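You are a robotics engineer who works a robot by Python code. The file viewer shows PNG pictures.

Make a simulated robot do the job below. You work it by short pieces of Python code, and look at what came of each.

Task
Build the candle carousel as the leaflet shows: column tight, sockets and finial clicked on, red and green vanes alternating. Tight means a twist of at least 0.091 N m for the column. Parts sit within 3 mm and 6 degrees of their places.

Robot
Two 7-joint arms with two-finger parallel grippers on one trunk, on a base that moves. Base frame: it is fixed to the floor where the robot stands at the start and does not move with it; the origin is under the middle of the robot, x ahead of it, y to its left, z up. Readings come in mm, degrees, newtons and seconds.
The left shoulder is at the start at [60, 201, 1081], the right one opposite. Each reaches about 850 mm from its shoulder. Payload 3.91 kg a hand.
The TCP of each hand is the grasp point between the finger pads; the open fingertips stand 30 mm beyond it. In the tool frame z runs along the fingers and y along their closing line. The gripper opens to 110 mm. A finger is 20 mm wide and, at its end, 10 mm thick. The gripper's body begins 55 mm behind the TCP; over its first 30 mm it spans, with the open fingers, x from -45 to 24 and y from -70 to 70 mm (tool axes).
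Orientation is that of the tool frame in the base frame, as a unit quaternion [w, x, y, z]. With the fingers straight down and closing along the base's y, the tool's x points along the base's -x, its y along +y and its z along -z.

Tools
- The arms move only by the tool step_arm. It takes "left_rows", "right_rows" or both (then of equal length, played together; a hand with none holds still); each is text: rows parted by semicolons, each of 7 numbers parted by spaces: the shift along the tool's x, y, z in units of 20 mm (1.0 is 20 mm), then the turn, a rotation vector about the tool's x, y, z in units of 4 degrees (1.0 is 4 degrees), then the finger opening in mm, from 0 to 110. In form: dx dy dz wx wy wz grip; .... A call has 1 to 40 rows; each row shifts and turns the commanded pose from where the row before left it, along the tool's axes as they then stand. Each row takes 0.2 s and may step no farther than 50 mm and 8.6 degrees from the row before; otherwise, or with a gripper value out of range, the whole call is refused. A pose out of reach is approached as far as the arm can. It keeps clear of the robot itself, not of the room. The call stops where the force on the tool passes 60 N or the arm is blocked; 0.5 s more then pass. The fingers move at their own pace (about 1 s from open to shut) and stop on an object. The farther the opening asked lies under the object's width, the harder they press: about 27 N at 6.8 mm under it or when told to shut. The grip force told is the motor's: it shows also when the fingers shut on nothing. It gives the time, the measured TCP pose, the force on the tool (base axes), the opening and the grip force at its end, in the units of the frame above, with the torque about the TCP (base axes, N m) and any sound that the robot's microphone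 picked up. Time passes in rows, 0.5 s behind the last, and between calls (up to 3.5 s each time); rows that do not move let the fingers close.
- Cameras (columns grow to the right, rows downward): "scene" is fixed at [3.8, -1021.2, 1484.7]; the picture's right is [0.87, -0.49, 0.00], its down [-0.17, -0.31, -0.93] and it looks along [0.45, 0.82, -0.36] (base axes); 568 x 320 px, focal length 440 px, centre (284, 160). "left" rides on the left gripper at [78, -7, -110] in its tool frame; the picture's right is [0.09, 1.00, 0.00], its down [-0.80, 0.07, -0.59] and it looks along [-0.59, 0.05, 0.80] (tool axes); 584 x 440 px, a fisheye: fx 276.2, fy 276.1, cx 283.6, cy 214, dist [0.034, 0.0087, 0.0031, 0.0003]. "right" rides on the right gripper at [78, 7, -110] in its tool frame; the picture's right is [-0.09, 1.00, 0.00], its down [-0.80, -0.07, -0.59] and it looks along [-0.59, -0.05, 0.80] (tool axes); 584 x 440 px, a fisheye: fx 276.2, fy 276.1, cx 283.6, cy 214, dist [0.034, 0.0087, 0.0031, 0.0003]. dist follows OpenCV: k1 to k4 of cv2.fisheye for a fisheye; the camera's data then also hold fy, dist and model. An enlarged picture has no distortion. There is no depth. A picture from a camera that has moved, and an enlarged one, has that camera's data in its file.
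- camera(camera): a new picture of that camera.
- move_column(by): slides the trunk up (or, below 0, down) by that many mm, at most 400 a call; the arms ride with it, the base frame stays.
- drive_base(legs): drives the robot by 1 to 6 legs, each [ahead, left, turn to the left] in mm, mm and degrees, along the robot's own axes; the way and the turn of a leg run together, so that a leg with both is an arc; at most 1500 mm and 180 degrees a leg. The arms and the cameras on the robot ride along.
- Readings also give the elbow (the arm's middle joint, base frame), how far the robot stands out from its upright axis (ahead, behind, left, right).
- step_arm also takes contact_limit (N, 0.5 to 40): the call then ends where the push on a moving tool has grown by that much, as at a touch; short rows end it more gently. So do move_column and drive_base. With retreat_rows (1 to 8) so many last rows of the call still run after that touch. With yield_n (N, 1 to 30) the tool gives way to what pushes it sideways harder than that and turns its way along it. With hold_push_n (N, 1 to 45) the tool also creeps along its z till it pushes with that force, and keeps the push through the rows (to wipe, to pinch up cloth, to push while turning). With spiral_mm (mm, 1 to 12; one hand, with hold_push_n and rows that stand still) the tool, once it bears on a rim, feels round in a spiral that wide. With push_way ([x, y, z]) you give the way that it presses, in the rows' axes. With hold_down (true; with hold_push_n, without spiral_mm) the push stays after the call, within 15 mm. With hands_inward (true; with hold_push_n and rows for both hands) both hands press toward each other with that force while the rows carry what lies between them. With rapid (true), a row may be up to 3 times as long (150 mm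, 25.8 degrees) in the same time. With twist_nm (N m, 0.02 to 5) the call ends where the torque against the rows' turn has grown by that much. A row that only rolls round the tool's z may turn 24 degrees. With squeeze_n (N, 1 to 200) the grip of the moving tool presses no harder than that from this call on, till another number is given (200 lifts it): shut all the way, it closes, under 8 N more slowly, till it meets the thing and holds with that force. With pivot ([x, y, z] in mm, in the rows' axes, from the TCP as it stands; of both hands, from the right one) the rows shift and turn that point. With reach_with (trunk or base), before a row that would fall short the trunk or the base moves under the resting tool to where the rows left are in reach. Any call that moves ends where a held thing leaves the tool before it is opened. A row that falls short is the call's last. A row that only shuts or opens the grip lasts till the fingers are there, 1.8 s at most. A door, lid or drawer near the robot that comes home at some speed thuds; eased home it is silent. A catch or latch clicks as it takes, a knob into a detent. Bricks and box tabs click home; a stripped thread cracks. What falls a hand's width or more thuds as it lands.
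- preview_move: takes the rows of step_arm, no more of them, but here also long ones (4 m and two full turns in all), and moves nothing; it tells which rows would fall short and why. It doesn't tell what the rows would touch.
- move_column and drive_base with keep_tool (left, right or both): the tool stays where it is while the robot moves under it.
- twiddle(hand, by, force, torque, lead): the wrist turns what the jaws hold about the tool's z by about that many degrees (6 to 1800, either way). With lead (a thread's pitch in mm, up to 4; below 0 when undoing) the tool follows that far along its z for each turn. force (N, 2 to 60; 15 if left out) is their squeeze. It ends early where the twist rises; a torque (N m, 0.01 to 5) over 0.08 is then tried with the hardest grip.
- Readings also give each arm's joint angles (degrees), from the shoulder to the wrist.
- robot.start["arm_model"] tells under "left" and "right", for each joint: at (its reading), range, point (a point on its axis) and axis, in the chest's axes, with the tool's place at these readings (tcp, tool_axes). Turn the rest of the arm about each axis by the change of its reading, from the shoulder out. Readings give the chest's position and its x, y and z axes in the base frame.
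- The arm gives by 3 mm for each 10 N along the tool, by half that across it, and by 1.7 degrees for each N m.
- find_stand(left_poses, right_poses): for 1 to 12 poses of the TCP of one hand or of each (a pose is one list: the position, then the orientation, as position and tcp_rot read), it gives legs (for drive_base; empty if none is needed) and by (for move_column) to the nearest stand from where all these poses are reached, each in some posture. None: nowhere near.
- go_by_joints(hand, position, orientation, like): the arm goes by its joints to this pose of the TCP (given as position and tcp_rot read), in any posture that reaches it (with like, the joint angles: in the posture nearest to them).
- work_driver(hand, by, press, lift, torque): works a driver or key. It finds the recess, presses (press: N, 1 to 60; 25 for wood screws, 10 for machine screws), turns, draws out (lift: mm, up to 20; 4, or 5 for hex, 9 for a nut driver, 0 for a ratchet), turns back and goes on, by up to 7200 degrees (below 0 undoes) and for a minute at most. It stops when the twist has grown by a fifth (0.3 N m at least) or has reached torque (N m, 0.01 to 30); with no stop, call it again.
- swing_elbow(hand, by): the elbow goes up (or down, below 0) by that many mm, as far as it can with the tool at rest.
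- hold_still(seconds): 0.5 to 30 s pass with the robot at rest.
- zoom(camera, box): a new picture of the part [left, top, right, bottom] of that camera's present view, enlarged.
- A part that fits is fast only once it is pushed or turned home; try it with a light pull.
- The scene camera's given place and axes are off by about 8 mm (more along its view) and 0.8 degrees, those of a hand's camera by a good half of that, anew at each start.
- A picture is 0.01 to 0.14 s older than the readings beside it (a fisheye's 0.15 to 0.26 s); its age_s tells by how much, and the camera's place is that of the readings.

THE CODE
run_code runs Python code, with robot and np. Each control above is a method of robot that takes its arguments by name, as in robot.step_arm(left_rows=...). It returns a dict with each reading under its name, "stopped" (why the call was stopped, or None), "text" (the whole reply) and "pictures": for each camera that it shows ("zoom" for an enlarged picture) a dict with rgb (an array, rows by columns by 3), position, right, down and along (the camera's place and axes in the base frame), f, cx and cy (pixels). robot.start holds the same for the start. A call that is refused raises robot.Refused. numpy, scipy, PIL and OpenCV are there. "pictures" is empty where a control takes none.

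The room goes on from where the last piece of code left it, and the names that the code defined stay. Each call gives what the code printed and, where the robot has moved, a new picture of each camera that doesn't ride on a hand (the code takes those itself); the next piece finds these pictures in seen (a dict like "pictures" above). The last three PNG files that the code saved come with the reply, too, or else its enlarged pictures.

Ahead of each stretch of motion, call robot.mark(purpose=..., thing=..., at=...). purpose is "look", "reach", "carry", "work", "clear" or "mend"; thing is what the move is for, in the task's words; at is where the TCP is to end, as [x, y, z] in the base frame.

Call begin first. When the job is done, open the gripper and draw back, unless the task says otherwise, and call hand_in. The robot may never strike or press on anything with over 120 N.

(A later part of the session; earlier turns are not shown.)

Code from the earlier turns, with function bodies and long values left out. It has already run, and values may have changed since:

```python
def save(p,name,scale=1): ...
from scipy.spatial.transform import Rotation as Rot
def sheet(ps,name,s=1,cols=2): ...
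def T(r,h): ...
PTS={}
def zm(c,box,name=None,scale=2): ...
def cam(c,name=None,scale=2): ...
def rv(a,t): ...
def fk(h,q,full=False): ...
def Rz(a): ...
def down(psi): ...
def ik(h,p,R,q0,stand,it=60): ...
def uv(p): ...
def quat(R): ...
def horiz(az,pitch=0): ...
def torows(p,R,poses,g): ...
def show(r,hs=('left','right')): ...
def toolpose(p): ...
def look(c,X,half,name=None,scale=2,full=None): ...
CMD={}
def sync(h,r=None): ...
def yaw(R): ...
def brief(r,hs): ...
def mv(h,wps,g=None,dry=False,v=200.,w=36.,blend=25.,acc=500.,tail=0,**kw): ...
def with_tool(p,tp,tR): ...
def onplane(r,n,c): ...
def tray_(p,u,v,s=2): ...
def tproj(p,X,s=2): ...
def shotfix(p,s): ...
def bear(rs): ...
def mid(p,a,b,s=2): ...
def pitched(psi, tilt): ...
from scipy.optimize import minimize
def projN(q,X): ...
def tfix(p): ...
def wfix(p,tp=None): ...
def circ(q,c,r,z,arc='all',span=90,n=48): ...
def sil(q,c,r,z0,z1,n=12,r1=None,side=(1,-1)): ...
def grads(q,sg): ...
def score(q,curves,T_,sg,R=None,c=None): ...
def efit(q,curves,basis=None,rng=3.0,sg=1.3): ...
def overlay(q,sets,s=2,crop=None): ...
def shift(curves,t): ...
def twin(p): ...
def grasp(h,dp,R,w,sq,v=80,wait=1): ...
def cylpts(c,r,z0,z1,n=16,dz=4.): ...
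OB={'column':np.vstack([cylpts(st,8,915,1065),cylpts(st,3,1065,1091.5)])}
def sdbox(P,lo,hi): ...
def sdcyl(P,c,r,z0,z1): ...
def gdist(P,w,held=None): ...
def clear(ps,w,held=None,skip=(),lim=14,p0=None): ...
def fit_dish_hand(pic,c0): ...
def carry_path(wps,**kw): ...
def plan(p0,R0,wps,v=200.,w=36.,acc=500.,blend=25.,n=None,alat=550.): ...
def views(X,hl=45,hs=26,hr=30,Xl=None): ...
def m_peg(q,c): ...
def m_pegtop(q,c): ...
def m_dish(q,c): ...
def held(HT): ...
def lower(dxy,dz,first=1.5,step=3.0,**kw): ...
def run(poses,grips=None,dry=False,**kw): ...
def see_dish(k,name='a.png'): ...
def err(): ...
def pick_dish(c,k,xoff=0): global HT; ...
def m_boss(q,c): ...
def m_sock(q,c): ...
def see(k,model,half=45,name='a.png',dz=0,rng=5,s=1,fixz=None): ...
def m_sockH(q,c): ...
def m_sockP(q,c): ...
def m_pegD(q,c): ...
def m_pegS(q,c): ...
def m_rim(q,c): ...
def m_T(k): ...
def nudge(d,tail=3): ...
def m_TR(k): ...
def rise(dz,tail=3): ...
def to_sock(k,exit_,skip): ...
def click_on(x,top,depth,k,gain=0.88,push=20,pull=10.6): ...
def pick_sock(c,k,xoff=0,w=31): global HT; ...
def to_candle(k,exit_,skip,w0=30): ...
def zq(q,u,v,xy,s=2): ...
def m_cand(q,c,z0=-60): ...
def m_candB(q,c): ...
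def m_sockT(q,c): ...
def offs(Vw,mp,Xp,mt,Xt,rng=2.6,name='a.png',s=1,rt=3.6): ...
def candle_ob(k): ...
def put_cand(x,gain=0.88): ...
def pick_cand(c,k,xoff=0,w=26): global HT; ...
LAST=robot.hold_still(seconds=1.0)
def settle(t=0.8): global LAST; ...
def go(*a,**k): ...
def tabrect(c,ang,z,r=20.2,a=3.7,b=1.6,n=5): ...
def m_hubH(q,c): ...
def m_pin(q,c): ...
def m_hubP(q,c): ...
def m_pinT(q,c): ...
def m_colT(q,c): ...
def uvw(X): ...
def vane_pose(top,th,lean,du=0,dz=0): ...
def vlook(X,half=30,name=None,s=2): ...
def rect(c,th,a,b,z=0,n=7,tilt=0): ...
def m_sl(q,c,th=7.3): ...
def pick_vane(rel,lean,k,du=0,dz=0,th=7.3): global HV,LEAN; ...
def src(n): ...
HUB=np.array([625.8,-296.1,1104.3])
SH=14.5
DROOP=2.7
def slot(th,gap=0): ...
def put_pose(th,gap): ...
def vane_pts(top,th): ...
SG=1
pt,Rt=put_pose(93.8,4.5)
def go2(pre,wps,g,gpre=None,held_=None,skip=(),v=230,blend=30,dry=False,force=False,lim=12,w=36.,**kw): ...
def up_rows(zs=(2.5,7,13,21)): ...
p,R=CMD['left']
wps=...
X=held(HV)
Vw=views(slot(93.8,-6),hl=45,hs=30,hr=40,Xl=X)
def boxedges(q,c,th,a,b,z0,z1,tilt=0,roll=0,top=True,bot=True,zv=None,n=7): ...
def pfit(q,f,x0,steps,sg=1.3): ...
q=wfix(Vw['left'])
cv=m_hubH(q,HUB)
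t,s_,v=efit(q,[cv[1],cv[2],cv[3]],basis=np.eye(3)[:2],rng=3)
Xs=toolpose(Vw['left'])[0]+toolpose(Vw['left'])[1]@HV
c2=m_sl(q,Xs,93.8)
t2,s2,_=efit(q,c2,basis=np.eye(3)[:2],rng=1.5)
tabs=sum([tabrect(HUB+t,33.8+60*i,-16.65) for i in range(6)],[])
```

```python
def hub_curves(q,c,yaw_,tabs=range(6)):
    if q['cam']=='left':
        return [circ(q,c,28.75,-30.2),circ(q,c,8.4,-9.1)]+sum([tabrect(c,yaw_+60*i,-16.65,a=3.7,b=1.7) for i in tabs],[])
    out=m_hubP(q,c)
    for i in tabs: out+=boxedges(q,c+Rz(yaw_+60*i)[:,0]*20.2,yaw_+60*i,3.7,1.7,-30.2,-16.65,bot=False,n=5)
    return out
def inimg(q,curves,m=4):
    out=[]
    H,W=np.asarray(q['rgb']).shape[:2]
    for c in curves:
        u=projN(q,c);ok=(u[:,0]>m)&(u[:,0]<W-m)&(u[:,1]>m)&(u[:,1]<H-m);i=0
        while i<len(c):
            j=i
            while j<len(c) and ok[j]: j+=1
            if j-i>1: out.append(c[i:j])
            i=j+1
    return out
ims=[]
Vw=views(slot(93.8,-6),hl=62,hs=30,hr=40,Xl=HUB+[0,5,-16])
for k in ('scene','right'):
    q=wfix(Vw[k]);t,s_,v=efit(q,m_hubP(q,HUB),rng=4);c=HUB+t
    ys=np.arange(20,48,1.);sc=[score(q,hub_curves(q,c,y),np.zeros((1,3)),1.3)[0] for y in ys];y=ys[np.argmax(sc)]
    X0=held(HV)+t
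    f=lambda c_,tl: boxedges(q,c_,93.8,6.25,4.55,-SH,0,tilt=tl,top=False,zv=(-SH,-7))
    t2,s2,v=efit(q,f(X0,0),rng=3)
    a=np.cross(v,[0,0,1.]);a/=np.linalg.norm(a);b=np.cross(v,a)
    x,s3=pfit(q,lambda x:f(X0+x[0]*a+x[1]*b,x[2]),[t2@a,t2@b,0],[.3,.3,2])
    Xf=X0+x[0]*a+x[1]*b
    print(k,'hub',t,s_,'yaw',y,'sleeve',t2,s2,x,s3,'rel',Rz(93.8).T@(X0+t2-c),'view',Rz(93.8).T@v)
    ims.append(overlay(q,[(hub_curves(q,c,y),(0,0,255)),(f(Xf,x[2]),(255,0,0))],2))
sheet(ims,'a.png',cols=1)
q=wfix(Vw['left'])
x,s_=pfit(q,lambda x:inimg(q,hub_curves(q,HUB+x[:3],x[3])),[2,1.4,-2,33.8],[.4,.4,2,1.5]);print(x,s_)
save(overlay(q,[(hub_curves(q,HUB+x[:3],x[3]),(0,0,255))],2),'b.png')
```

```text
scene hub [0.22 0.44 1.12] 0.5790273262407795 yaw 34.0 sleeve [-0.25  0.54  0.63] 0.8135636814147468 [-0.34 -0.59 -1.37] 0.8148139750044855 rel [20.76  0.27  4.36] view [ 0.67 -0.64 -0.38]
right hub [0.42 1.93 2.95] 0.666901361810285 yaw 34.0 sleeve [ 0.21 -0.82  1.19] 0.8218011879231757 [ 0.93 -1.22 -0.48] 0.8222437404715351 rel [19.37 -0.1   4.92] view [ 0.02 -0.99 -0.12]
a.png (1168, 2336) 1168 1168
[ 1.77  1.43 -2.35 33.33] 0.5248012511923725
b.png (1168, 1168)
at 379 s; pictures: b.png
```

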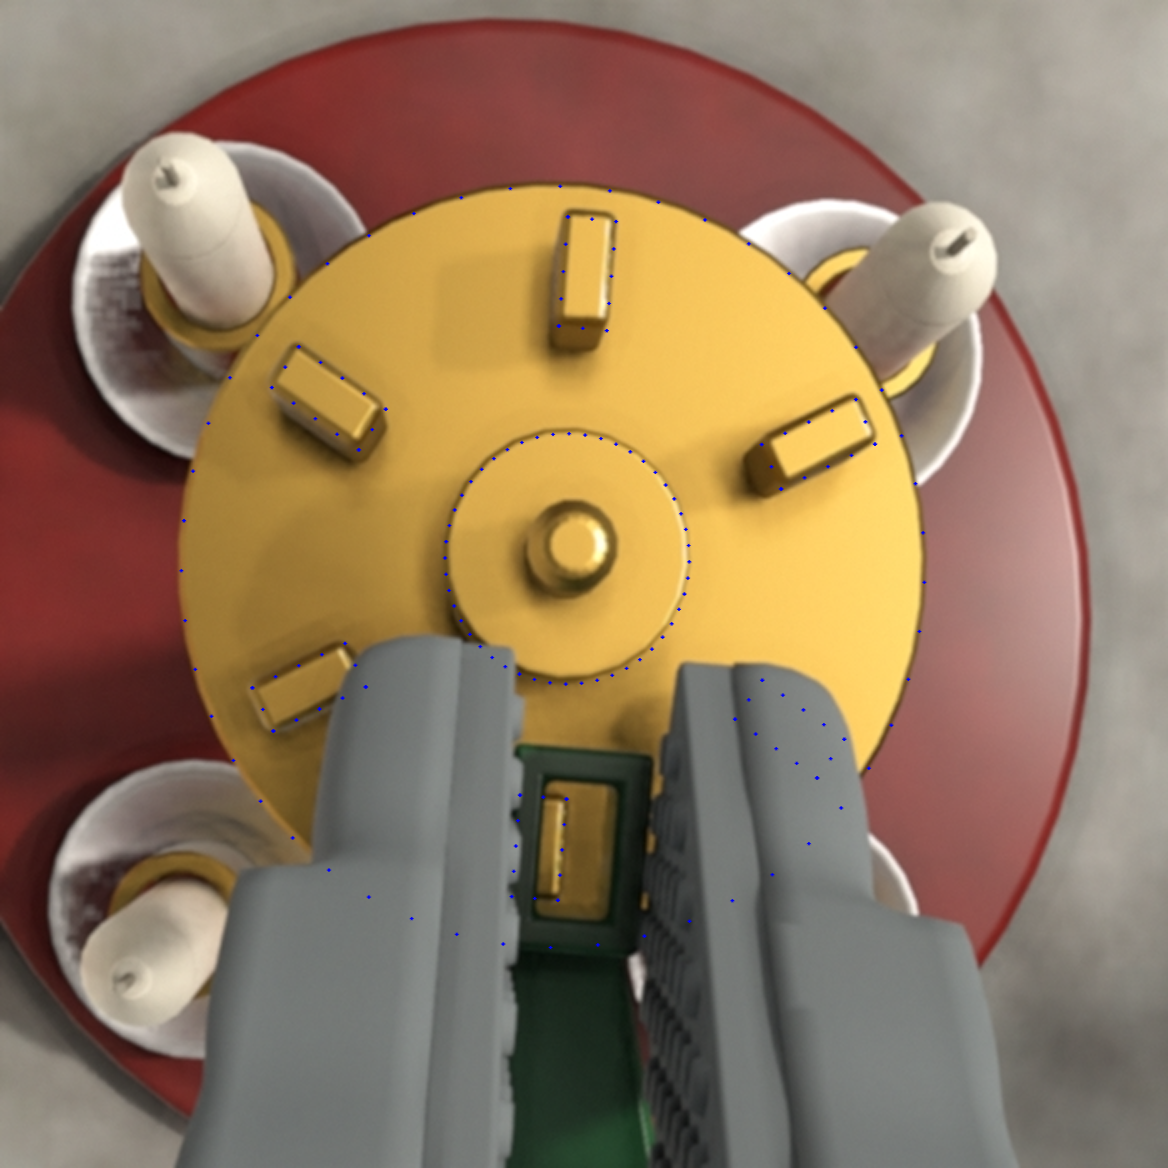

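View /a.png

```text
The path /a.png does not exist. Please provide a valid path.
```

```python
sheet(ims,'a.png',cols=2,s=0.8)
Xs=toolpose(Vw['left'])[0]+toolpose(Vw['left'])[1]@HV
pic=look('left',Xs,25);q2=wfix(pic);Xs=toolpose(pic)[0]+toolpose(pic)[1]@HV
y,s_=pfit(q2,lambda y:m_sl(q2,Xs+[y[0],y[1],0],y[2]),[.3,-.3,93.8],[.2,.2,1.5]);print(y,s_)
print('left view: sleeve top - hub in slot frame',Rz(93.3).T@(Xs+[y[0],y[1],0]-(toolpose(pic)[0]-toolpose(Vw['left'])[0])-HUB-x[:3]))
save(overlay(q2,[(m_sl(q2,Xs+[y[0],y[1],0],y[2]),(255,0,0))],1),'b.png')
```

```text
a.png (1868, 934) 934 934
[ 0.33 -0.42 93.24] 0.532063377263897
left view: sleeve top - hub in slot frame [18.8   1.48  5.53]
b.png (584, 584)
at 379 s; pictures: a.png, b.png
```

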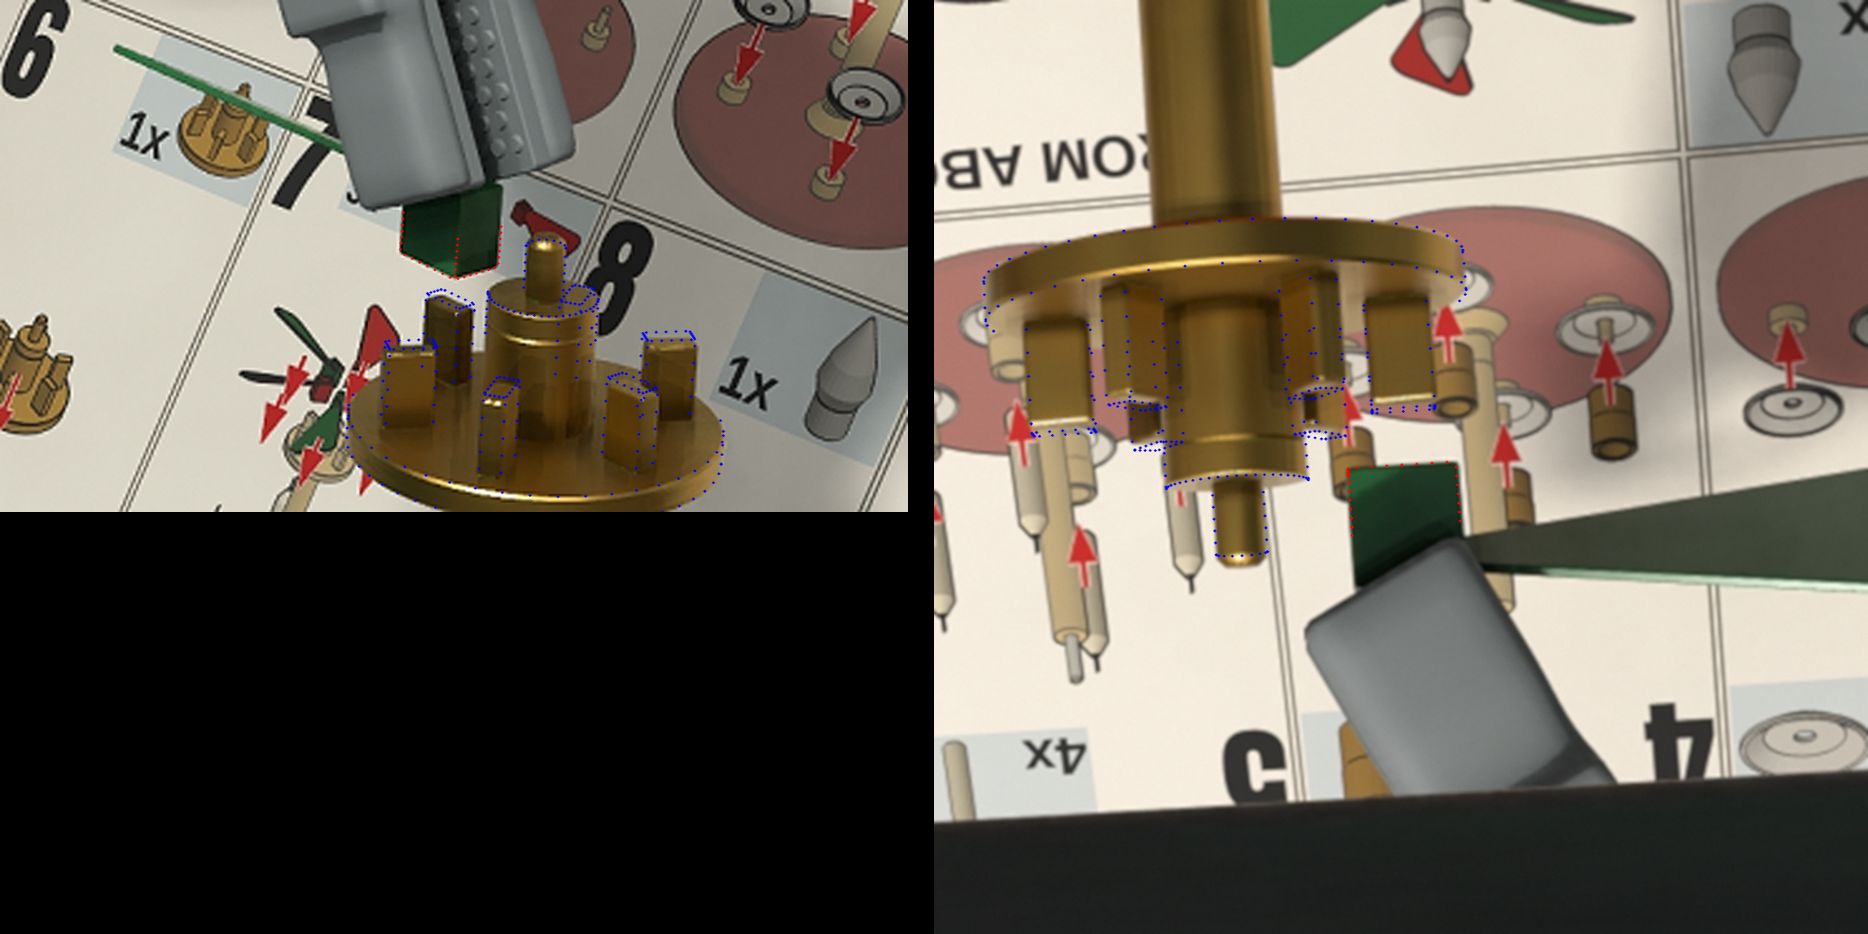

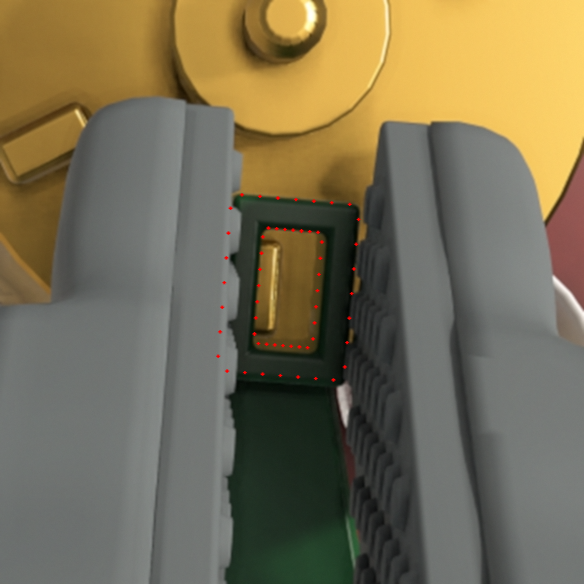

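```python
TABZ=-17.4
def hub_curves(q,c,yaw_,tabs=range(6)):
    if q['cam']=='left':
        return [circ(q,c,28.75,-30.2),circ(q,c,8.3,-9.1)]+sum([tabrect(c,yaw_+60*i,TABZ,a=3.7,b=1.7) for i in tabs],[])
    out=m_hubP(q,c)
    for i in tabs: out+=boxedges(q,c+Rz(yaw_+60*i)[:,0]*20.2,yaw_+60*i,3.7,1.7,-30.2,TABZ,bot=False,n=5)
    return out
YAW=33.5
def vmeas(th,use=('left','scene','right'),name='a.png',zv=-7):
    global YAW,VW
    X=held(HV);VW=Vw=views(HUB+Rz(th)[:,0]*12+[0,0,-12],hl=62,hs=30,hr=42,Xl=HUB+Rz(th)[:,0]*5+[0,0,-16]);ims=[];A=[];b=[];S=Rz(th)
    for k in ('left','scene','right'):
        q=wfix(Vw[k])
        if k not in use: ims.append({'rgb':Vw[k]['rgb']});continue
        if k=='left':
            t,_,v=efit(q,inimg(q,hub_curves(q,HUB,YAW)),rng=4)
            x,s_=pfit(q,lambda x:inimg(q,hub_curves(q,HUB+x[:3],x[3])),[*t,YAW],[.4,.4,1.5,1.5]);c=HUB+x[:3];y=x[3]
            a_,R_=toolpose(Vw[k]);X0=a_+R_@HV
            f=(lambda c_:m_sl(q,c_,th)) if LEAN<0 else (lambda c_:boxedges(q,c_,th,6.25,4.55,-SH,0))
            t2,s2,v=efit(q,f(X0),rng=1.2);print('left hub',x,round(s_,2),'sleeve',t2,round(s2,2));YL=y
        else:
            t,s_,v=efit(q,m_hubP(q,HUB),rng=4);c=HUB+t
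            ys=np.arange(YAW-12,YAW+12,.5);y=ys[np.argmax([score(q,hub_curves(q,c,y),np.zeros((1,3)),1.3)[0] for y in ys])]
            X0=X+t;f=lambda c_: boxedges(q,c_,th,6.25,4.55,-SH,0,top=False,zv=(-SH,zv))
            t2,s2,v=efit(q,f(X0),rng=3);print(k,'hub',t,round(s_,2),'yaw',y,'sleeve',t2,round(s2,2))
        d=S.T@(X0+t2-c);vv=S.T@v;a=np.cross(vv,[0,0,1.]);a/=np.linalg.norm(a);bb=np.cross(vv,a)
        print('   rel',d,'view',vv);wg={'left':1.2,'scene':1.,'right':1.}[k]
        A+=[a*wg,bb*wg*(1 if k=='left' else .6)];b+=[d@A[-2],d@A[-1]]
        ims.append(overlay(q,[(inimg(q,hub_curves(q,c,y)),(0,0,255)),(f(X0+t2),(255,0,0))],1))
    A=np.array(A);b=np.array(b);d=np.linalg.lstsq(A,b,rcond=None)[0]
    if 'left' in use: YAW=YL
    dy=(YAW-th+30)%60-30;e=Rz(dy)[:,0]*20.2
    o=np.array([d[0]-e[0],d[1]-e[1],d[2]-SH-TABZ]);print('offset radial, lateral, gap',o,'tab yaw - th %.1f'%dy,'res',A@d-b)
    sheet(ims,name);return o
o=np.array([-1.05,1.5,7.7]);d=-Rz(93.8)@[o[0],o[1],0]*0.92
robot.mark(purpose='carry',thing='green vane',at=[float(a) for a in CMD['left'][0]+d-[0,0,20]])
r=lower(d[:2],5.4,first=2,step=2);settle(0.7)
o=vmeas(93.8)
```

```text
t 379.9 stopped: None
left read [ 625.4 -266.2 1129.8] -cmd [ 0.27 -1.07  2.58] rot [ 0.2   0.18 -0.  ] F [0.6, -0.9, -0.8] Tq [0.01, 0.04, -0.01] w 8.7 gf 16.1 q [-36.2, 32.2, -32.0, 88.2, 19.0, 47.1, 128.8] el [427.3, 39.7, 1435.7]
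>> left joints allow a turn about the tool's z of: [350.0, -70.0]
  cam-cmd [-0.02 -0.85  1.84] [ 0.19  0.14 -0.19]
left hub [ 1.08  0.23 -0.94 33.41] 0.54 sleeve [ 0.45 -0.37 -0.04] 0.56
   rel [19.75 -0.47 -0.25] view [ 0.05  0.05 -1.  ]
scene hub [0.26 0.5  1.28] 0.7 yaw 33.5 sleeve [-0.27  0.47  0.45] 0.72
   rel [20.68 -1.03 -0.27] view [ 0.67 -0.64 -0.38]
right hub [0.44 1.83 3.03] 0.67 yaw 34.0 sleeve [ 0.13 -0.38  0.73] 0.82
   rel [19.81 -1.37  0.01] view [ 0.02 -0.99 -0.13]
offset radial, lateral, gap [-0.4  -0.28  3.03] tab yaw - th -0.4 res [-0.01 -0.13  0.16  0.02 -0.01  0.  ]
a.png (1168, 1168) 584 584
at 381 s; pictures: scene, a.png
```

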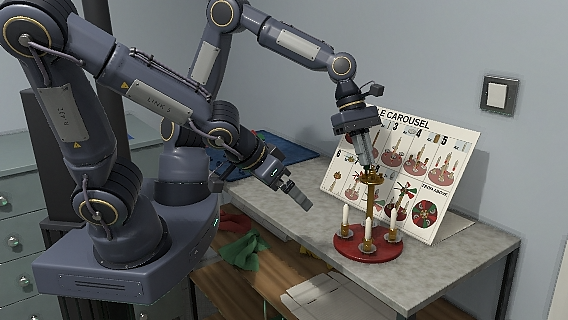

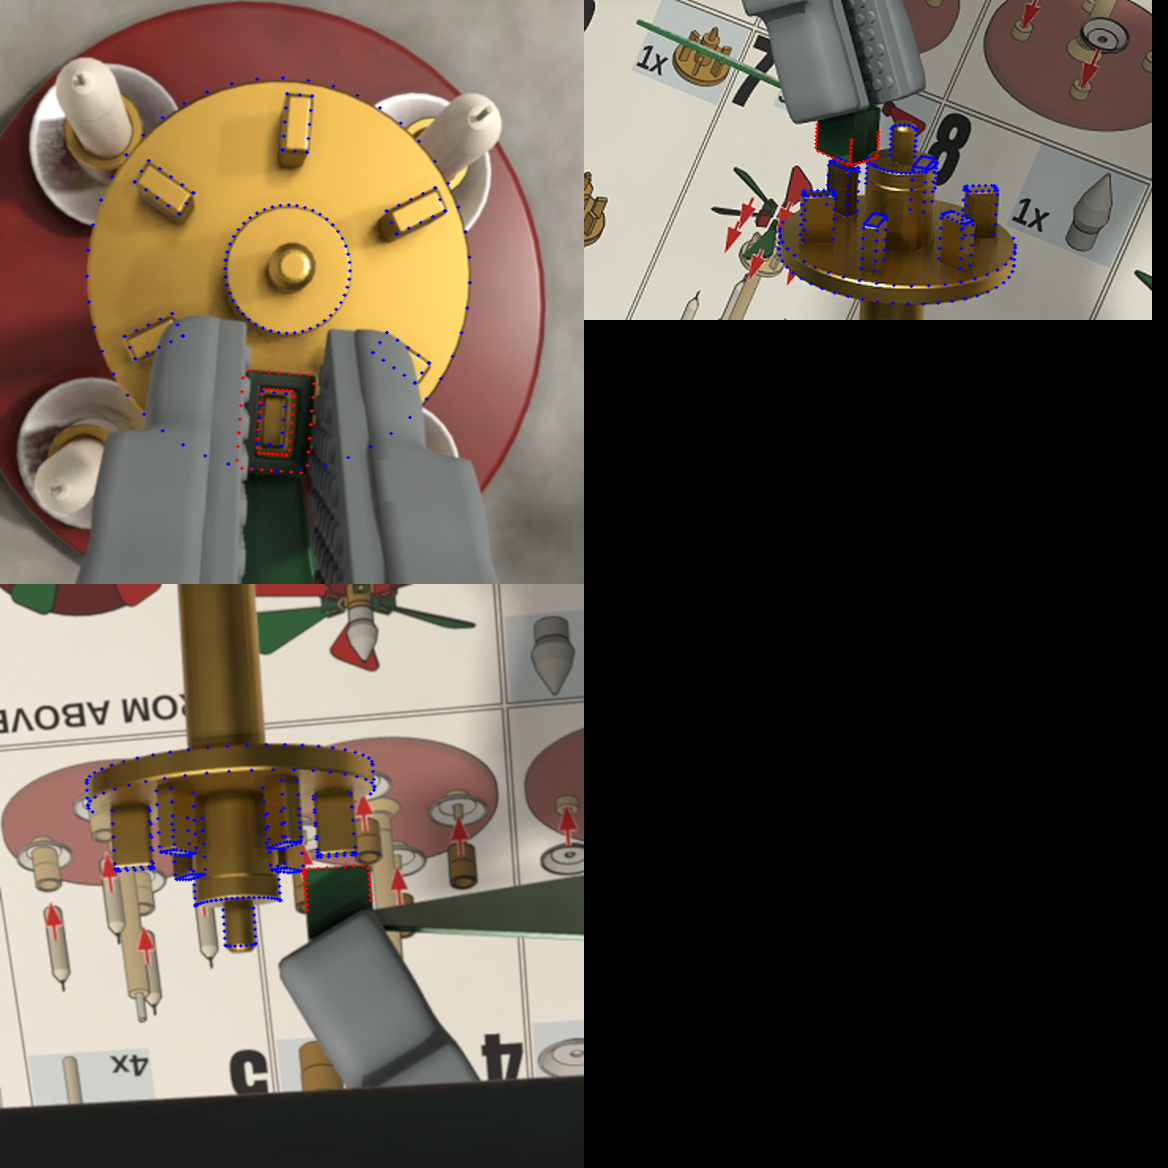

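```python
def insert(o,th,extra=0.6,gain=0.9,cl=3):
    d=-Rz(th)@[o[0],o[1],0]*gain;z0=CMD['left'][0][2];dz=o[2]+12.8+extra
    r=lower(d[:2],dz,first=min(1.0,o[2]/3),step=2.6,contact_limit=cl);r=settle(0.5)
    print('sank',z0-CMD['left'][0][2],'of',dz,'mean F',r.get('left_mean force'),r['left_contact_force']);return r
r=insert(o,93.8)
o=vmeas(93.8)
```

```text
t 382.4 stopped: None
left read [ 625.8 -265.8 1114.3] -cmd [ 0.95 -1.01  3.51] rot [0.21 0.02 0.03] F [1.2, -0.5, 3.3] Tq [-0.04, -0.05, 0.05] w 8.7 gf 16.0 q [-35.1, 32.9, -31.2, 90.2, 20.1, 44.2, 127.3] el [429.2, 34.6, 1437.5]
>> left joints allow a turn about the tool's z of: [350.0, -70.0]
  cam-cmd [-1.59 -0.07  1.62] [ 0.06  0.08 -0.26]
sank 16.428459532693978 of 16.428459532693914 mean F [1.13, -0.66, 2.39] [0.6, -0.1, 1.7]
left hub [-0.49  0.93 -0.68 33.44] 0.55 sleeve [-0.55 -0.65  0.  ] 0.56
   rel [ 20.02   0.62 -17.17] view [ 0.05  0.05 -1.  ]
scene hub [-0.14  1.04  1.62] 0.65 yaw 34.90603458701738 sleeve [-1.87  1.05 -0.93] 0.46
   rel [ 22.21   1.03 -17.85] view [ 0.66 -0.64 -0.39]
right hub [0.4  2.42 2.91] 0.55 yaw 34.90603458701738 sleeve [ 0.23 -1.26  0.69] 0.67
   rel [ 19.77  -0.91 -16.23] view [ 0.02 -0.98 -0.17]
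offset radial, lateral, gap [  0.01   1.34 -13.67] tab yaw - th -0.4 res [-0.33 -0.73  1.25 -0.34 -0.49  0.43]
a.png (1168, 1168) 584 584
at 383 s; pictures: scene, a.png
```

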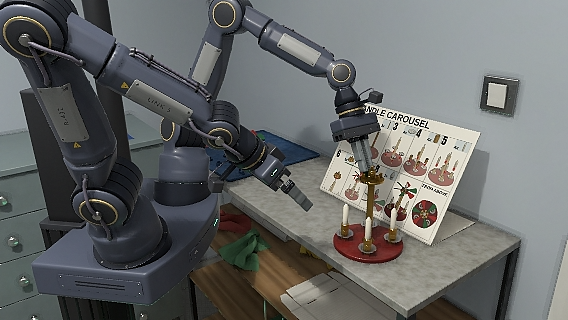

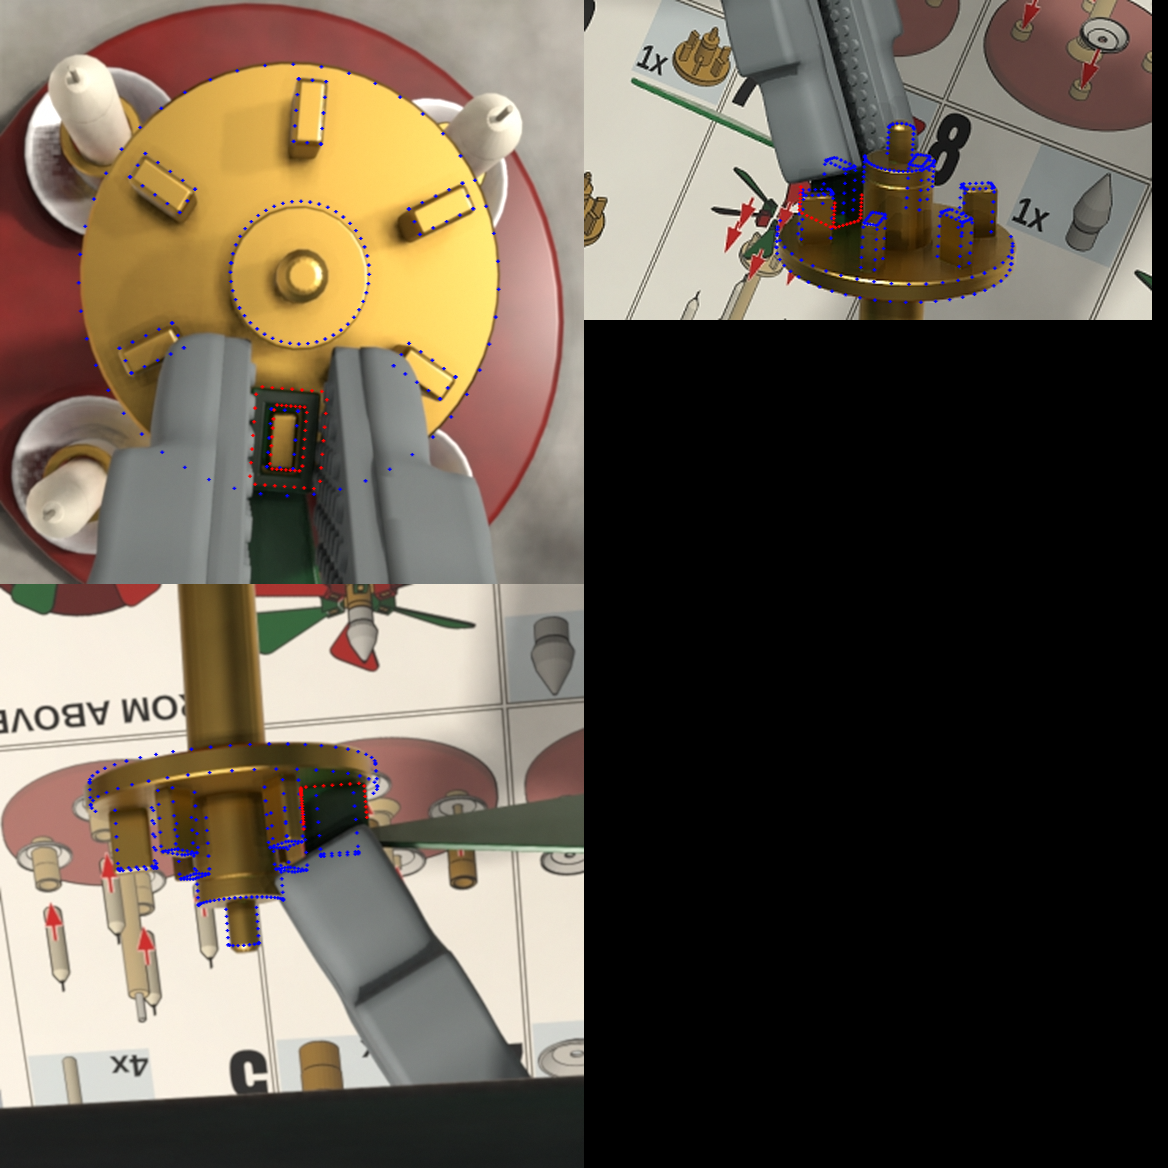

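```python
def placed(k,th):
    OB['v_'+k]=np.vstack([vane_pts(HUB+Rz(th)[:,0]*20.2+[0,0,-15.7],th)])
# blade side that is higher, from the right camera's picture: check both signs
q=wfix(look('scene',HUB+[0,45,-15],45));top=HUB+Rz(93.8)[:,0]*20.2+[0,0,-15.7]
SG=1;A=vane_pts(top,93.8);SG=-1;B=vane_pts(top,93.8)
save(overlay(q,[([A],(255,0,0)),([B],(0,0,255))],2),'b.png')
BIAS=np.array([1.0,-1.5,0.3])
def to_vane(k,lean,mids,dry=False,go_=12.5):
    p,R=CMD['left'];pg,Rg=vane_pose(PTS[k]+BIAS,7.3,lean);pg=pg+[0,0,9]-[1.2,0,2]
    pre=[(p,R)]+up_rows((2.5,7,14))
    wps=[(p+[0,0,45],R)]+mids+[(pg+[0,0,30],Rg),(pg,Rg)]
    robot.mark(purpose='clear',thing='vane',at=[float(a) for a in p+[0,0,45]]) if False else None
    return pre,wps,pg
pre,wps,pg=to_vane('g3',30,[(np.array([600,-120,1165.]),pitched(255,-12)),(np.array([640,400,1050.]),pitched(195,24))])
go2(pre,wps,18,gpre=[12.5]*4,dry=True,lim=20,skip=('rotor','column'))
```

```text
b.png (1136, 640)
clearance (28 rows): {('g3', 'tip'): (3.5, 26)}
NOT MOVED {} 28
28 rows: every row is in reach
at 383 s; pictures: scene, b.png
```

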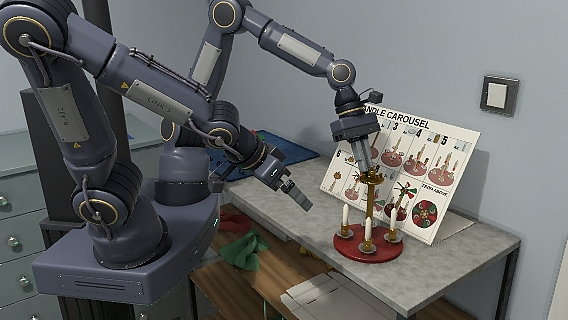

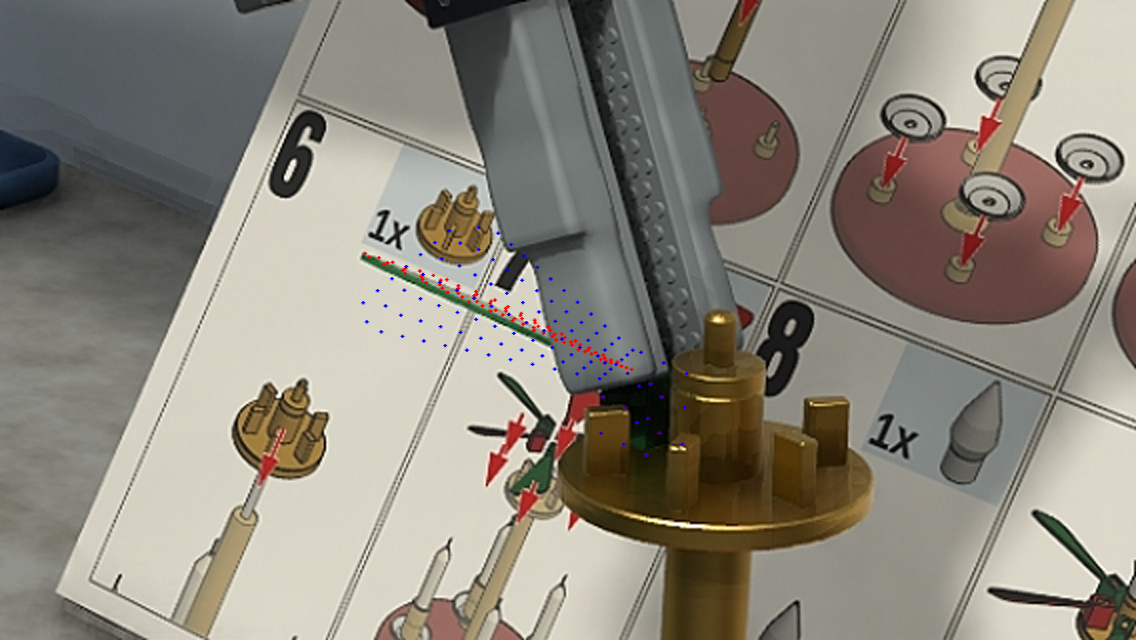

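```python
SG=1
def release(thing,w=12.5):
    p,R=CMD['left'];robot.mark(purpose='clear',thing=thing,at=[float(a) for a in p+[0,0,14]])
    return run({'left':[(p,R)]},{'left':[w]})
def to_vane(k,lean,mids):
    p,R=CMD['left'];pg,Rg=vane_pose(PTS[k]+BIAS,7.3,lean);pg=pg+[0,0,9]-[1.2,0,2]
    return up_rows((3,8,16)),[(p+[0,0,50],R)]+mids+[(pg+[0,0,30],Rg),(pg,Rg)],pg
r=release('green vane');placed('g1',93.8)
pre,wps,pg=to_vane('g3',30,[(np.array([600,-120,1165.]),pitched(255,-12)),(np.array([640,400,1050.]),pitched(195,24))])
if r['left_grip_width']>11.5:
    robot.mark(purpose='reach',thing='green vane',at=[float(a) for a in pg-[0,0,9]])
    r=go2(pre,wps,lambda a:12.5 if a[0][1]<-200 else 18,gpre=[12.5]*3,skip=('rotor','column','v_g1'))
    sheet([look('left',PTS['g3'],32),look('scene',PTS['g3'],20),look('right',HUB+[0,20,-20],55),look('scene',HUB+[0,20,-20],45)],'a.png')
```

```text
t 383.7 stopped: None
left read [ 624.8 -264.6 1112.4] -cmd [-0.05  0.19  1.61] rot [ 0.11  0.23 -0.1 ] F [0.8, -0.9, -0.4] Tq [0.03, 0.0, -0.05] w 12.5 gf 0.0 q [-35.0, 33.0, -31.1, 90.1, 20.1, 44.3, 127.1] el [429.2, 34.6, 1437.5]
>> left joints allow a turn about the tool's z of: [350.0, -70.0]
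  cam-cmd [0.49 0.83 1.88] [ 0.2   0.2  -0.13]
clearance (27 rows): {('g3', 'tip'): (3.5, 25)}
t 390.1 stopped: None
left read [683.3 549.9 959.3] -cmd [-1.   -0.01  3.84] rot [ 0.07  0.04 -0.04] F [0.4, -0.9, 0.2] Tq [0.04, 0.0, -0.01] w 17.6 gf 0.0 q [-41.8, -64.5, -87.7, 83.9, -72.9, 48.9, -8.2] el [284.4, 459.5, 1196.0]
>> left joints allow a turn about the tool's z of: [160.0, -230.0]
  cam-cmd [-1.16  0.11  3.81] [0.17 0.02 0.02]
settled [683.1, 550.2, 959.3] err [-1.24  0.36  3.81]
a.png (1168, 1168) 584 584
at 391 s; pictures: scene, a.png
```

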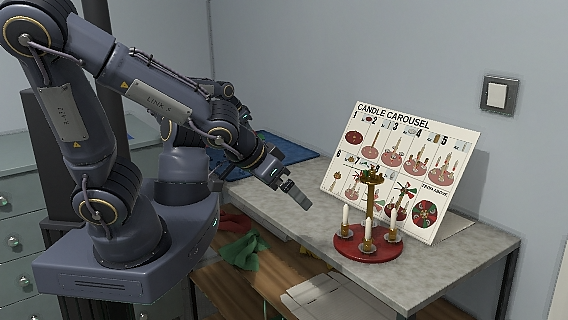

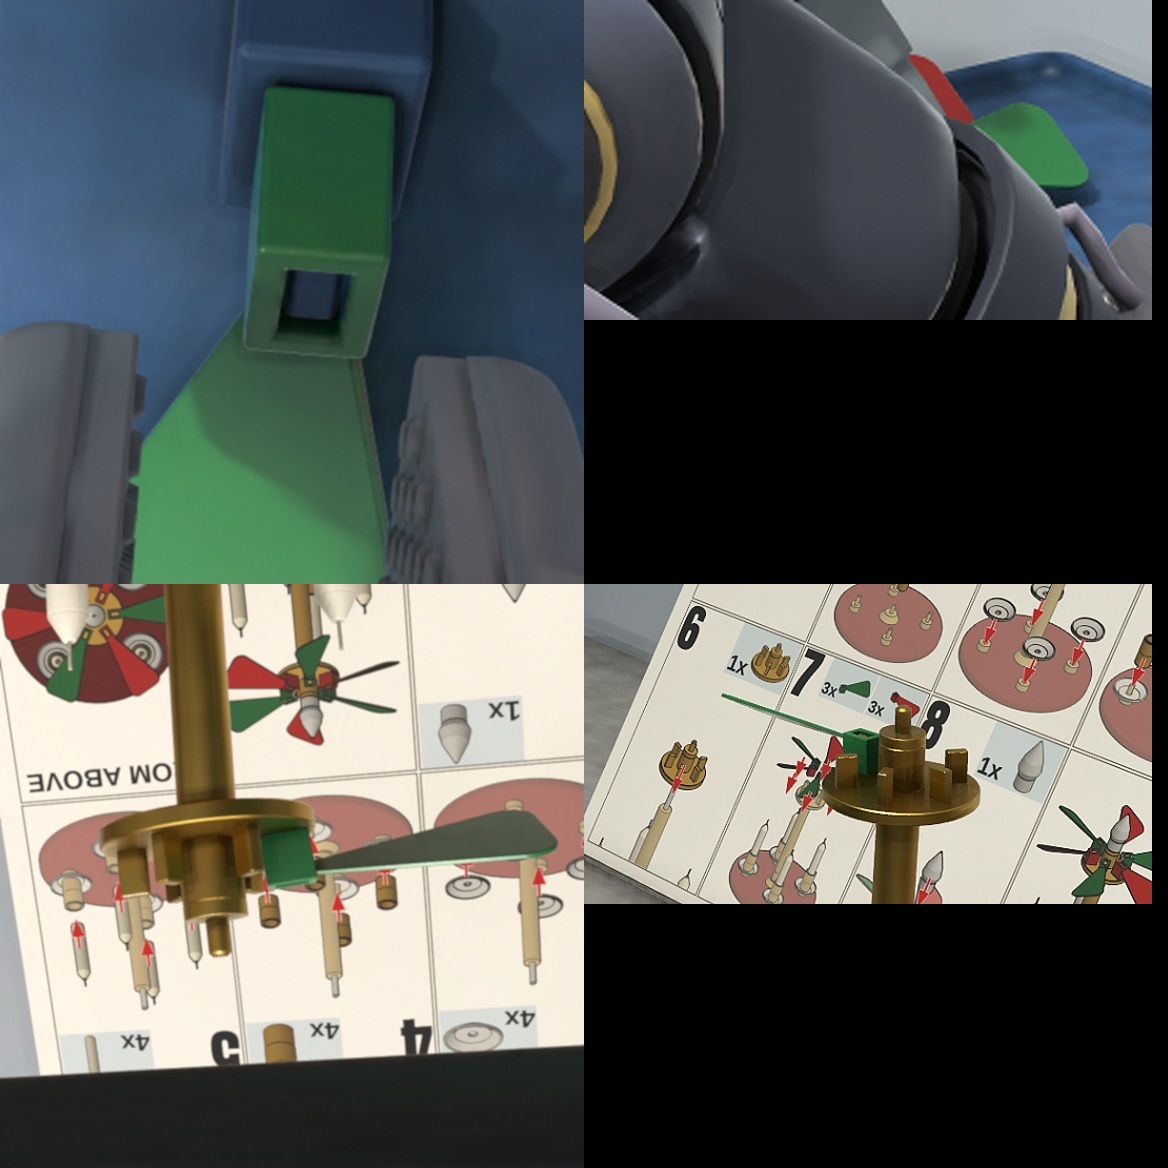

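```python
def m_slb(q,c,th,tilt,a=6.25,b=4.55,H=None,hole=(4.2,2.2)):
    return boxedges(q,c,th,a,b,-(H or SH),0,tilt=tilt)+rect(c,th,hole[0],hole[1],tilt=tilt)
def see_vane(k,name='a.png',half=28):
    pic=look('left',PTS[k]+[0,0,-3],half);q=twin(pic);tp=(toolpose(pic)[0]+T(LAST,'left')[0])/2;c=PTS[k]+BIAS-tp
    t,s_,v=efit(q,m_slb(q,c,7.3,3),rng=4);c=c+t
    a=np.cross(v,[0,0,1.]);a/=np.linalg.norm(a);b=np.cross(v,a);res=[]
    for dd in (-6,-3,0,3,6):
        x,s_=pfit(q,lambda x:m_slb(q,c+a*x[0]+b*x[1]+v*dd,x[2],x[3]),[0,0,7.3,3],[.2,.2,1.5,1.5]);res.append((s_,dd,x));X=c+a*x[0]+b*x[1]+v*dd
        print(dd,round(s_,3),x,'rel',X,'world',X+tp)
    x=res[2][2];X=c+a*x[0]+b*x[1];X=X+v*(PTS[k][2]+BIAS[2]-tp[2]-X[2])/v[2]
    print('at known height: rel',X,'world',X+tp,'view',v)
    save(overlay(q,[(m_slb(q,X,x[2],x[3]),(255,0,0))],2),name);return X,v
X,v=see_vane('g3')
```

```text
-6 0.443 [0.19 0.19 8.46 1.36] rel [  4.78   2.75 -33.12] world [687.84 553.03 926.15]
-3 0.522 [0.04 0.24 7.26 1.9 ] rel [  7.09   3.32 -34.95] world [690.15 553.6  924.32]
0 0.569 [ 0.   -0.01  7.05  3.29] rel [  9.59   3.83 -36.55] world [692.65 554.1  922.72]
3 0.527 [-0.04 -0.07  6.85  2.72] rel [ 11.98   4.3  -38.29] world [695.04 554.58 920.98]
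6 0.49 [0.02 0.07 7.15 4.55] rel [ 14.28   4.67 -40.2 ] world [697.34 554.94 919.07]
at known height: rel [  9.26   3.76 -36.29] world [692.32 554.04 922.98] view [ 0.79  0.14 -0.6 ]
a.png (1168, 1168)
at 391 s; pictures: a.png
```

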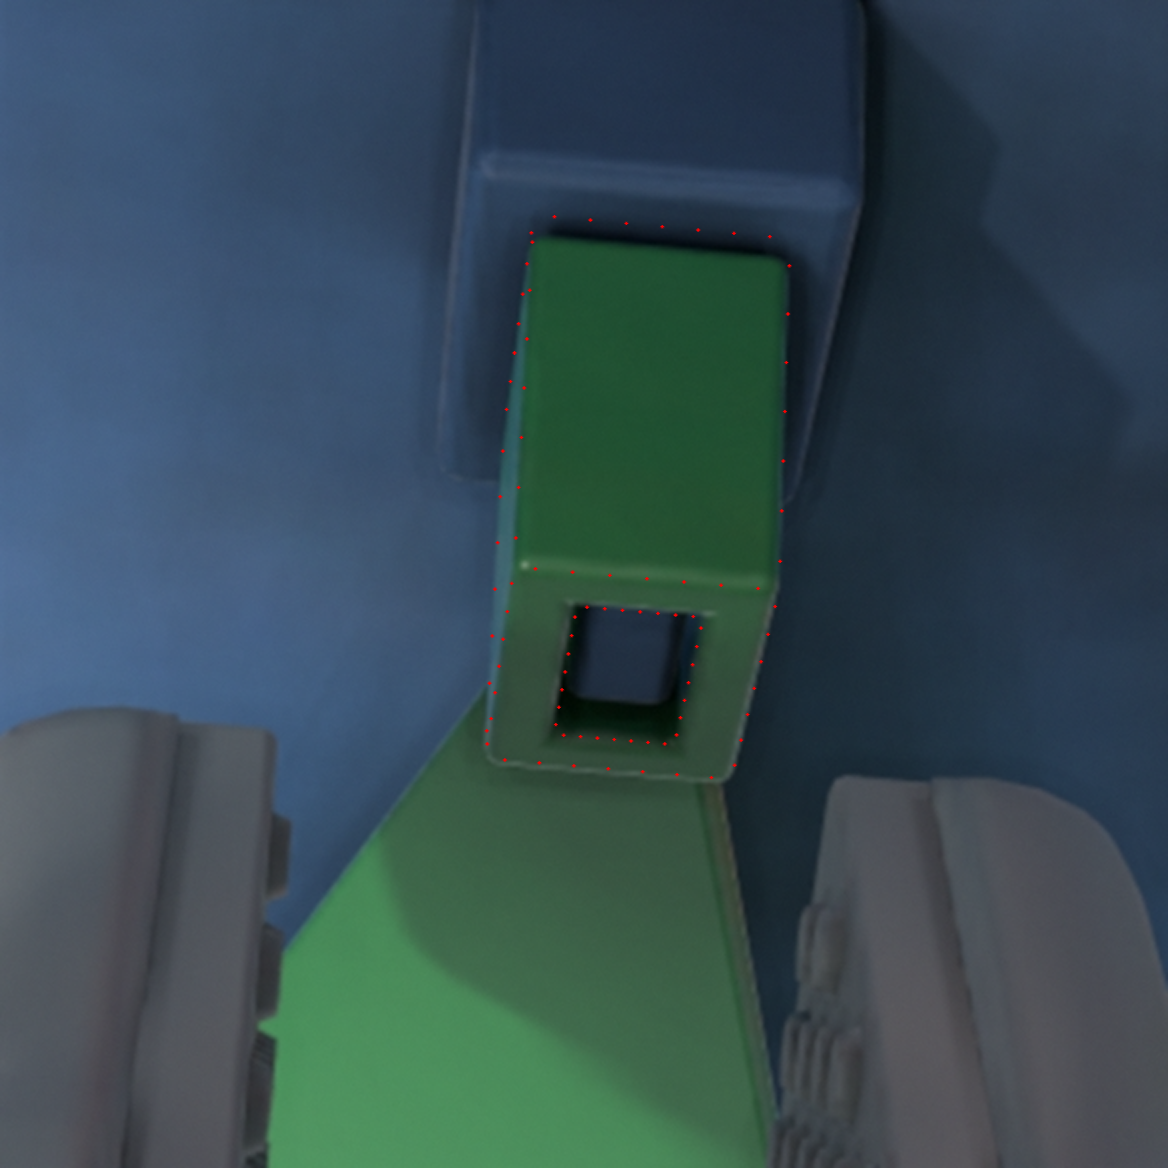

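```python
SH=13.9
robot.mark(purpose='reach',thing='green vane',at=[float(a) for a in vane_pose(CMD['left'][0]+X,7.3,30)[0]])
r=pick_vane(np.array([9.4,3.8,-36.4]),30,'g3');print(HV)
def chk_held(th=7.3,name='a.png'):
    pic=look('left',held(HV),28);q=twin(pic);R=toolpose(pic)[1];c=R@HV
    cv=m_slb(q,c,th,3);t,s_,v=efit(q,cv,rng=2);print('held shift',t,'tool',R.T@t,round(s_,2))
    save(overlay(q,[(shift(cv,t),(255,0,0))],2),name);return R.T@t
dH=chk_held()
```

```text
move [  1.48   2.78 -10.92]
t 393.5 stopped: None
left read [686.5 551.5 950.8] -cmd [ 0.72 -1.2   6.26] rot [ 0.08 -0.07 -0.04] F [-1.1, -2.1, 0.0] Tq [-0.05, 0.03, -0.02] w 8.4 gf 18.9 q [-42.7, -65.5, -88.7, 82.9, -73.4, 48.2, -8.9] el [289.0, 464.8, 1192.2]
>> left joints allow a turn about the tool's z of: [160.0, -230.0]
  cam-cmd [-0.57 -0.54  3.38] [ 0.25 -0.09 -0.15]
[ 5.82 -0.   26.06]
held shift [-0.56 -0.18 -0.87] tool [ 0.93 -0.12  0.46] 0.51
a.png (1168, 1168)
at 394 s; pictures: scene, a.png
```

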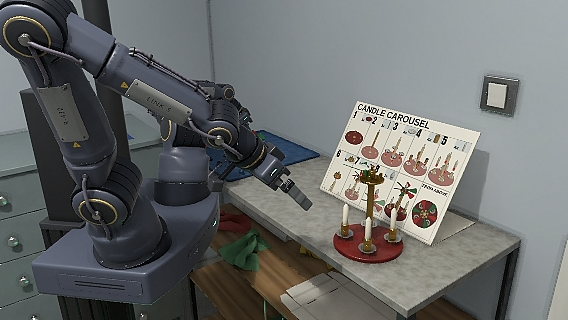

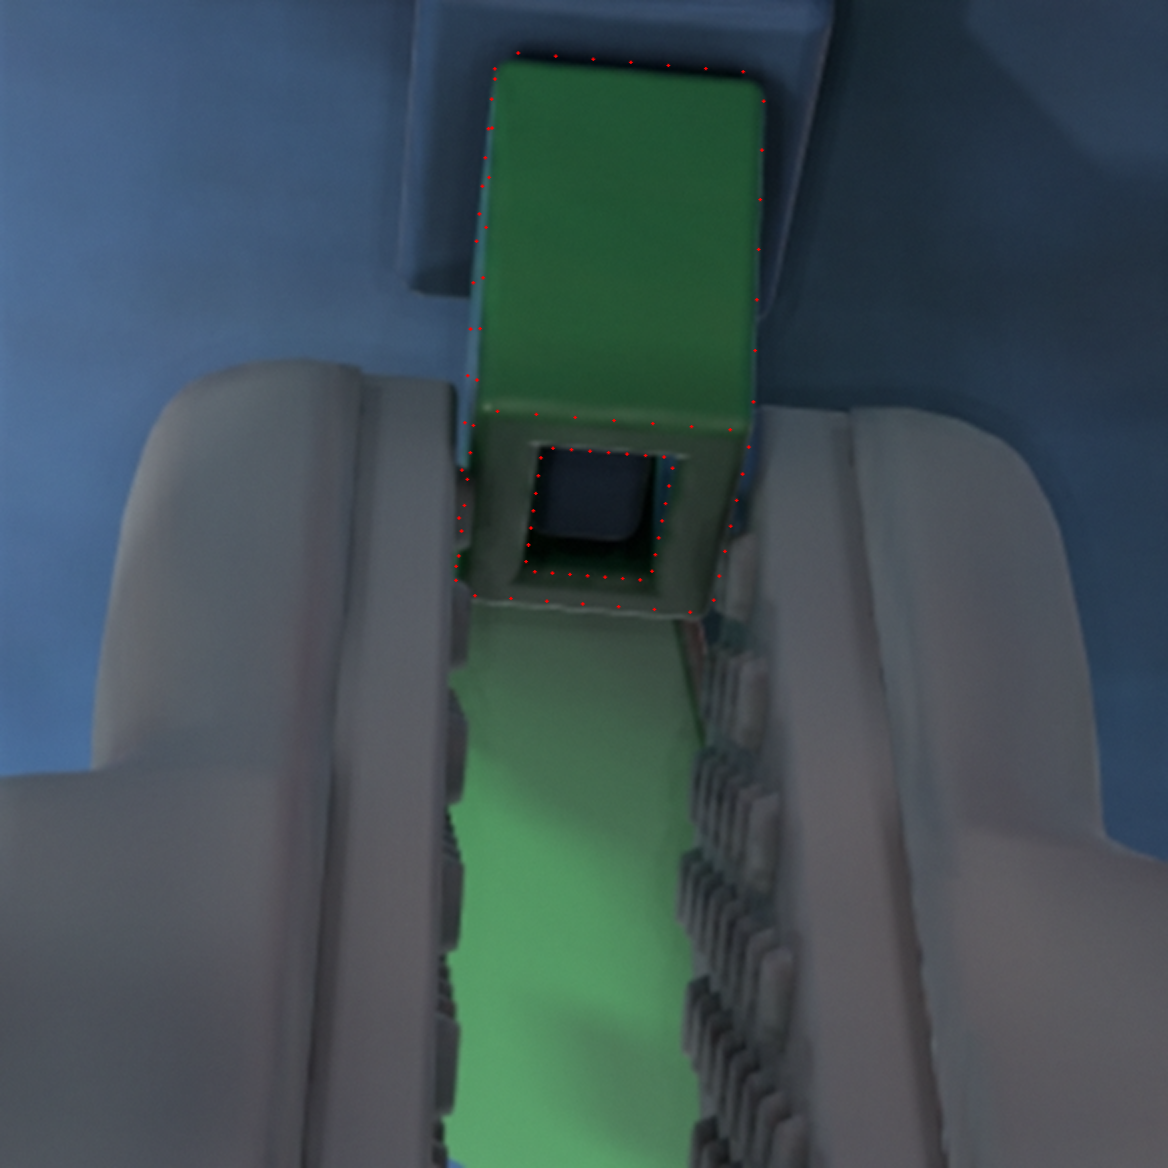

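```python
HV=HV+dH
PIV=np.array([0,0,-13.])
def tiltc(curves,c,tx,ty):
    """lean the hub: tx,ty = degrees by which the +x / +y side goes down"""
    M=Rot.from_rotvec(np.radians([-ty,tx,0])).as_matrix();o=c+PIV
    return [(cv-o)@M.T+o for cv in curves]
DONE={'g1':1}   # slot index: angle = YAW+60*i
def hub_side(q,c,y,tx,ty):
    free=[i for i in range(6) if i not in DONE.values()]
    cv=hub_curves(q,c,y,tabs=free)
    for i in DONE.values(): cv+=boxedges(q,c+Rz(y+60*i)[:,0]*20.2+[0,0,-30.2+SH],y+60*i,6.25,4.55,-SH,0)
    return tiltc(cv,c,tx,ty)
def hub_state(name='a.png',Vw=None):
    Vw=Vw or {'scene':look('scene',HUB+[0,0,-16],26),'right':look('right',HUB+[0,0,-16],36)}
    Q={k:wfix(Vw[k]) for k in('scene','right')};B={};x0=[]
    for k,q in Q.items():
        t,s_,v=efit(q,hub_side(q,HUB,YAW,0,0),rng=4);a=np.cross(v,[0,0,1.]);a/=np.linalg.norm(a);B[k]=np.array([a,np.cross(v,a)]);x0+=list(B[k]@t)
    def cvs(x): return {k:hub_side(Q[k],HUB+x[2*i:2*i+2]@B[k],x[4],x[5],x[6]) for i,k in enumerate(Q)}
    F=lambda x:-sum(score(Q[k],c,np.zeros((1,3)),1.3)[0] for k,c in cvs(x).items())
    x=np.r_[x0,YAW,0,0];ys=YAW+np.arange(-20,20,1.);x[4]=ys[np.argmin([F(np.r_[x[:4],y,0,0]) for y in ys])]
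    for it in range(2):
        S=minimize(F,x,method='Nelder-Mead',options=dict(initial_simplex=np.vstack([x,x+np.diag([.3]*4+[1.5,1.5,1.5])]),xatol=.01,fatol=1e-5,maxiter=700));x=S.x
    print('hub yaw %.1f tilt (+x down, +y down) %.1f %.1f'%tuple(x[4:]),'shifts',x[:2]@B['scene'],x[2:4]@B['right'],round(-S.fun/2,2))
    sheet([overlay(Q[k],[(c,(0,0,255))],1.5) for k,c in cvs(x).items()],name);return x[4:]
hs=hub_state()
```

```text
hub yaw 34.0 tilt (+x down, +y down) 0.5 2.9 shifts [-0.02  0.71  1.23] [0.18 1.05 1.37] 0.58
a.png (1752, 876) 876 876
at 394 s; pictures: a.png
```

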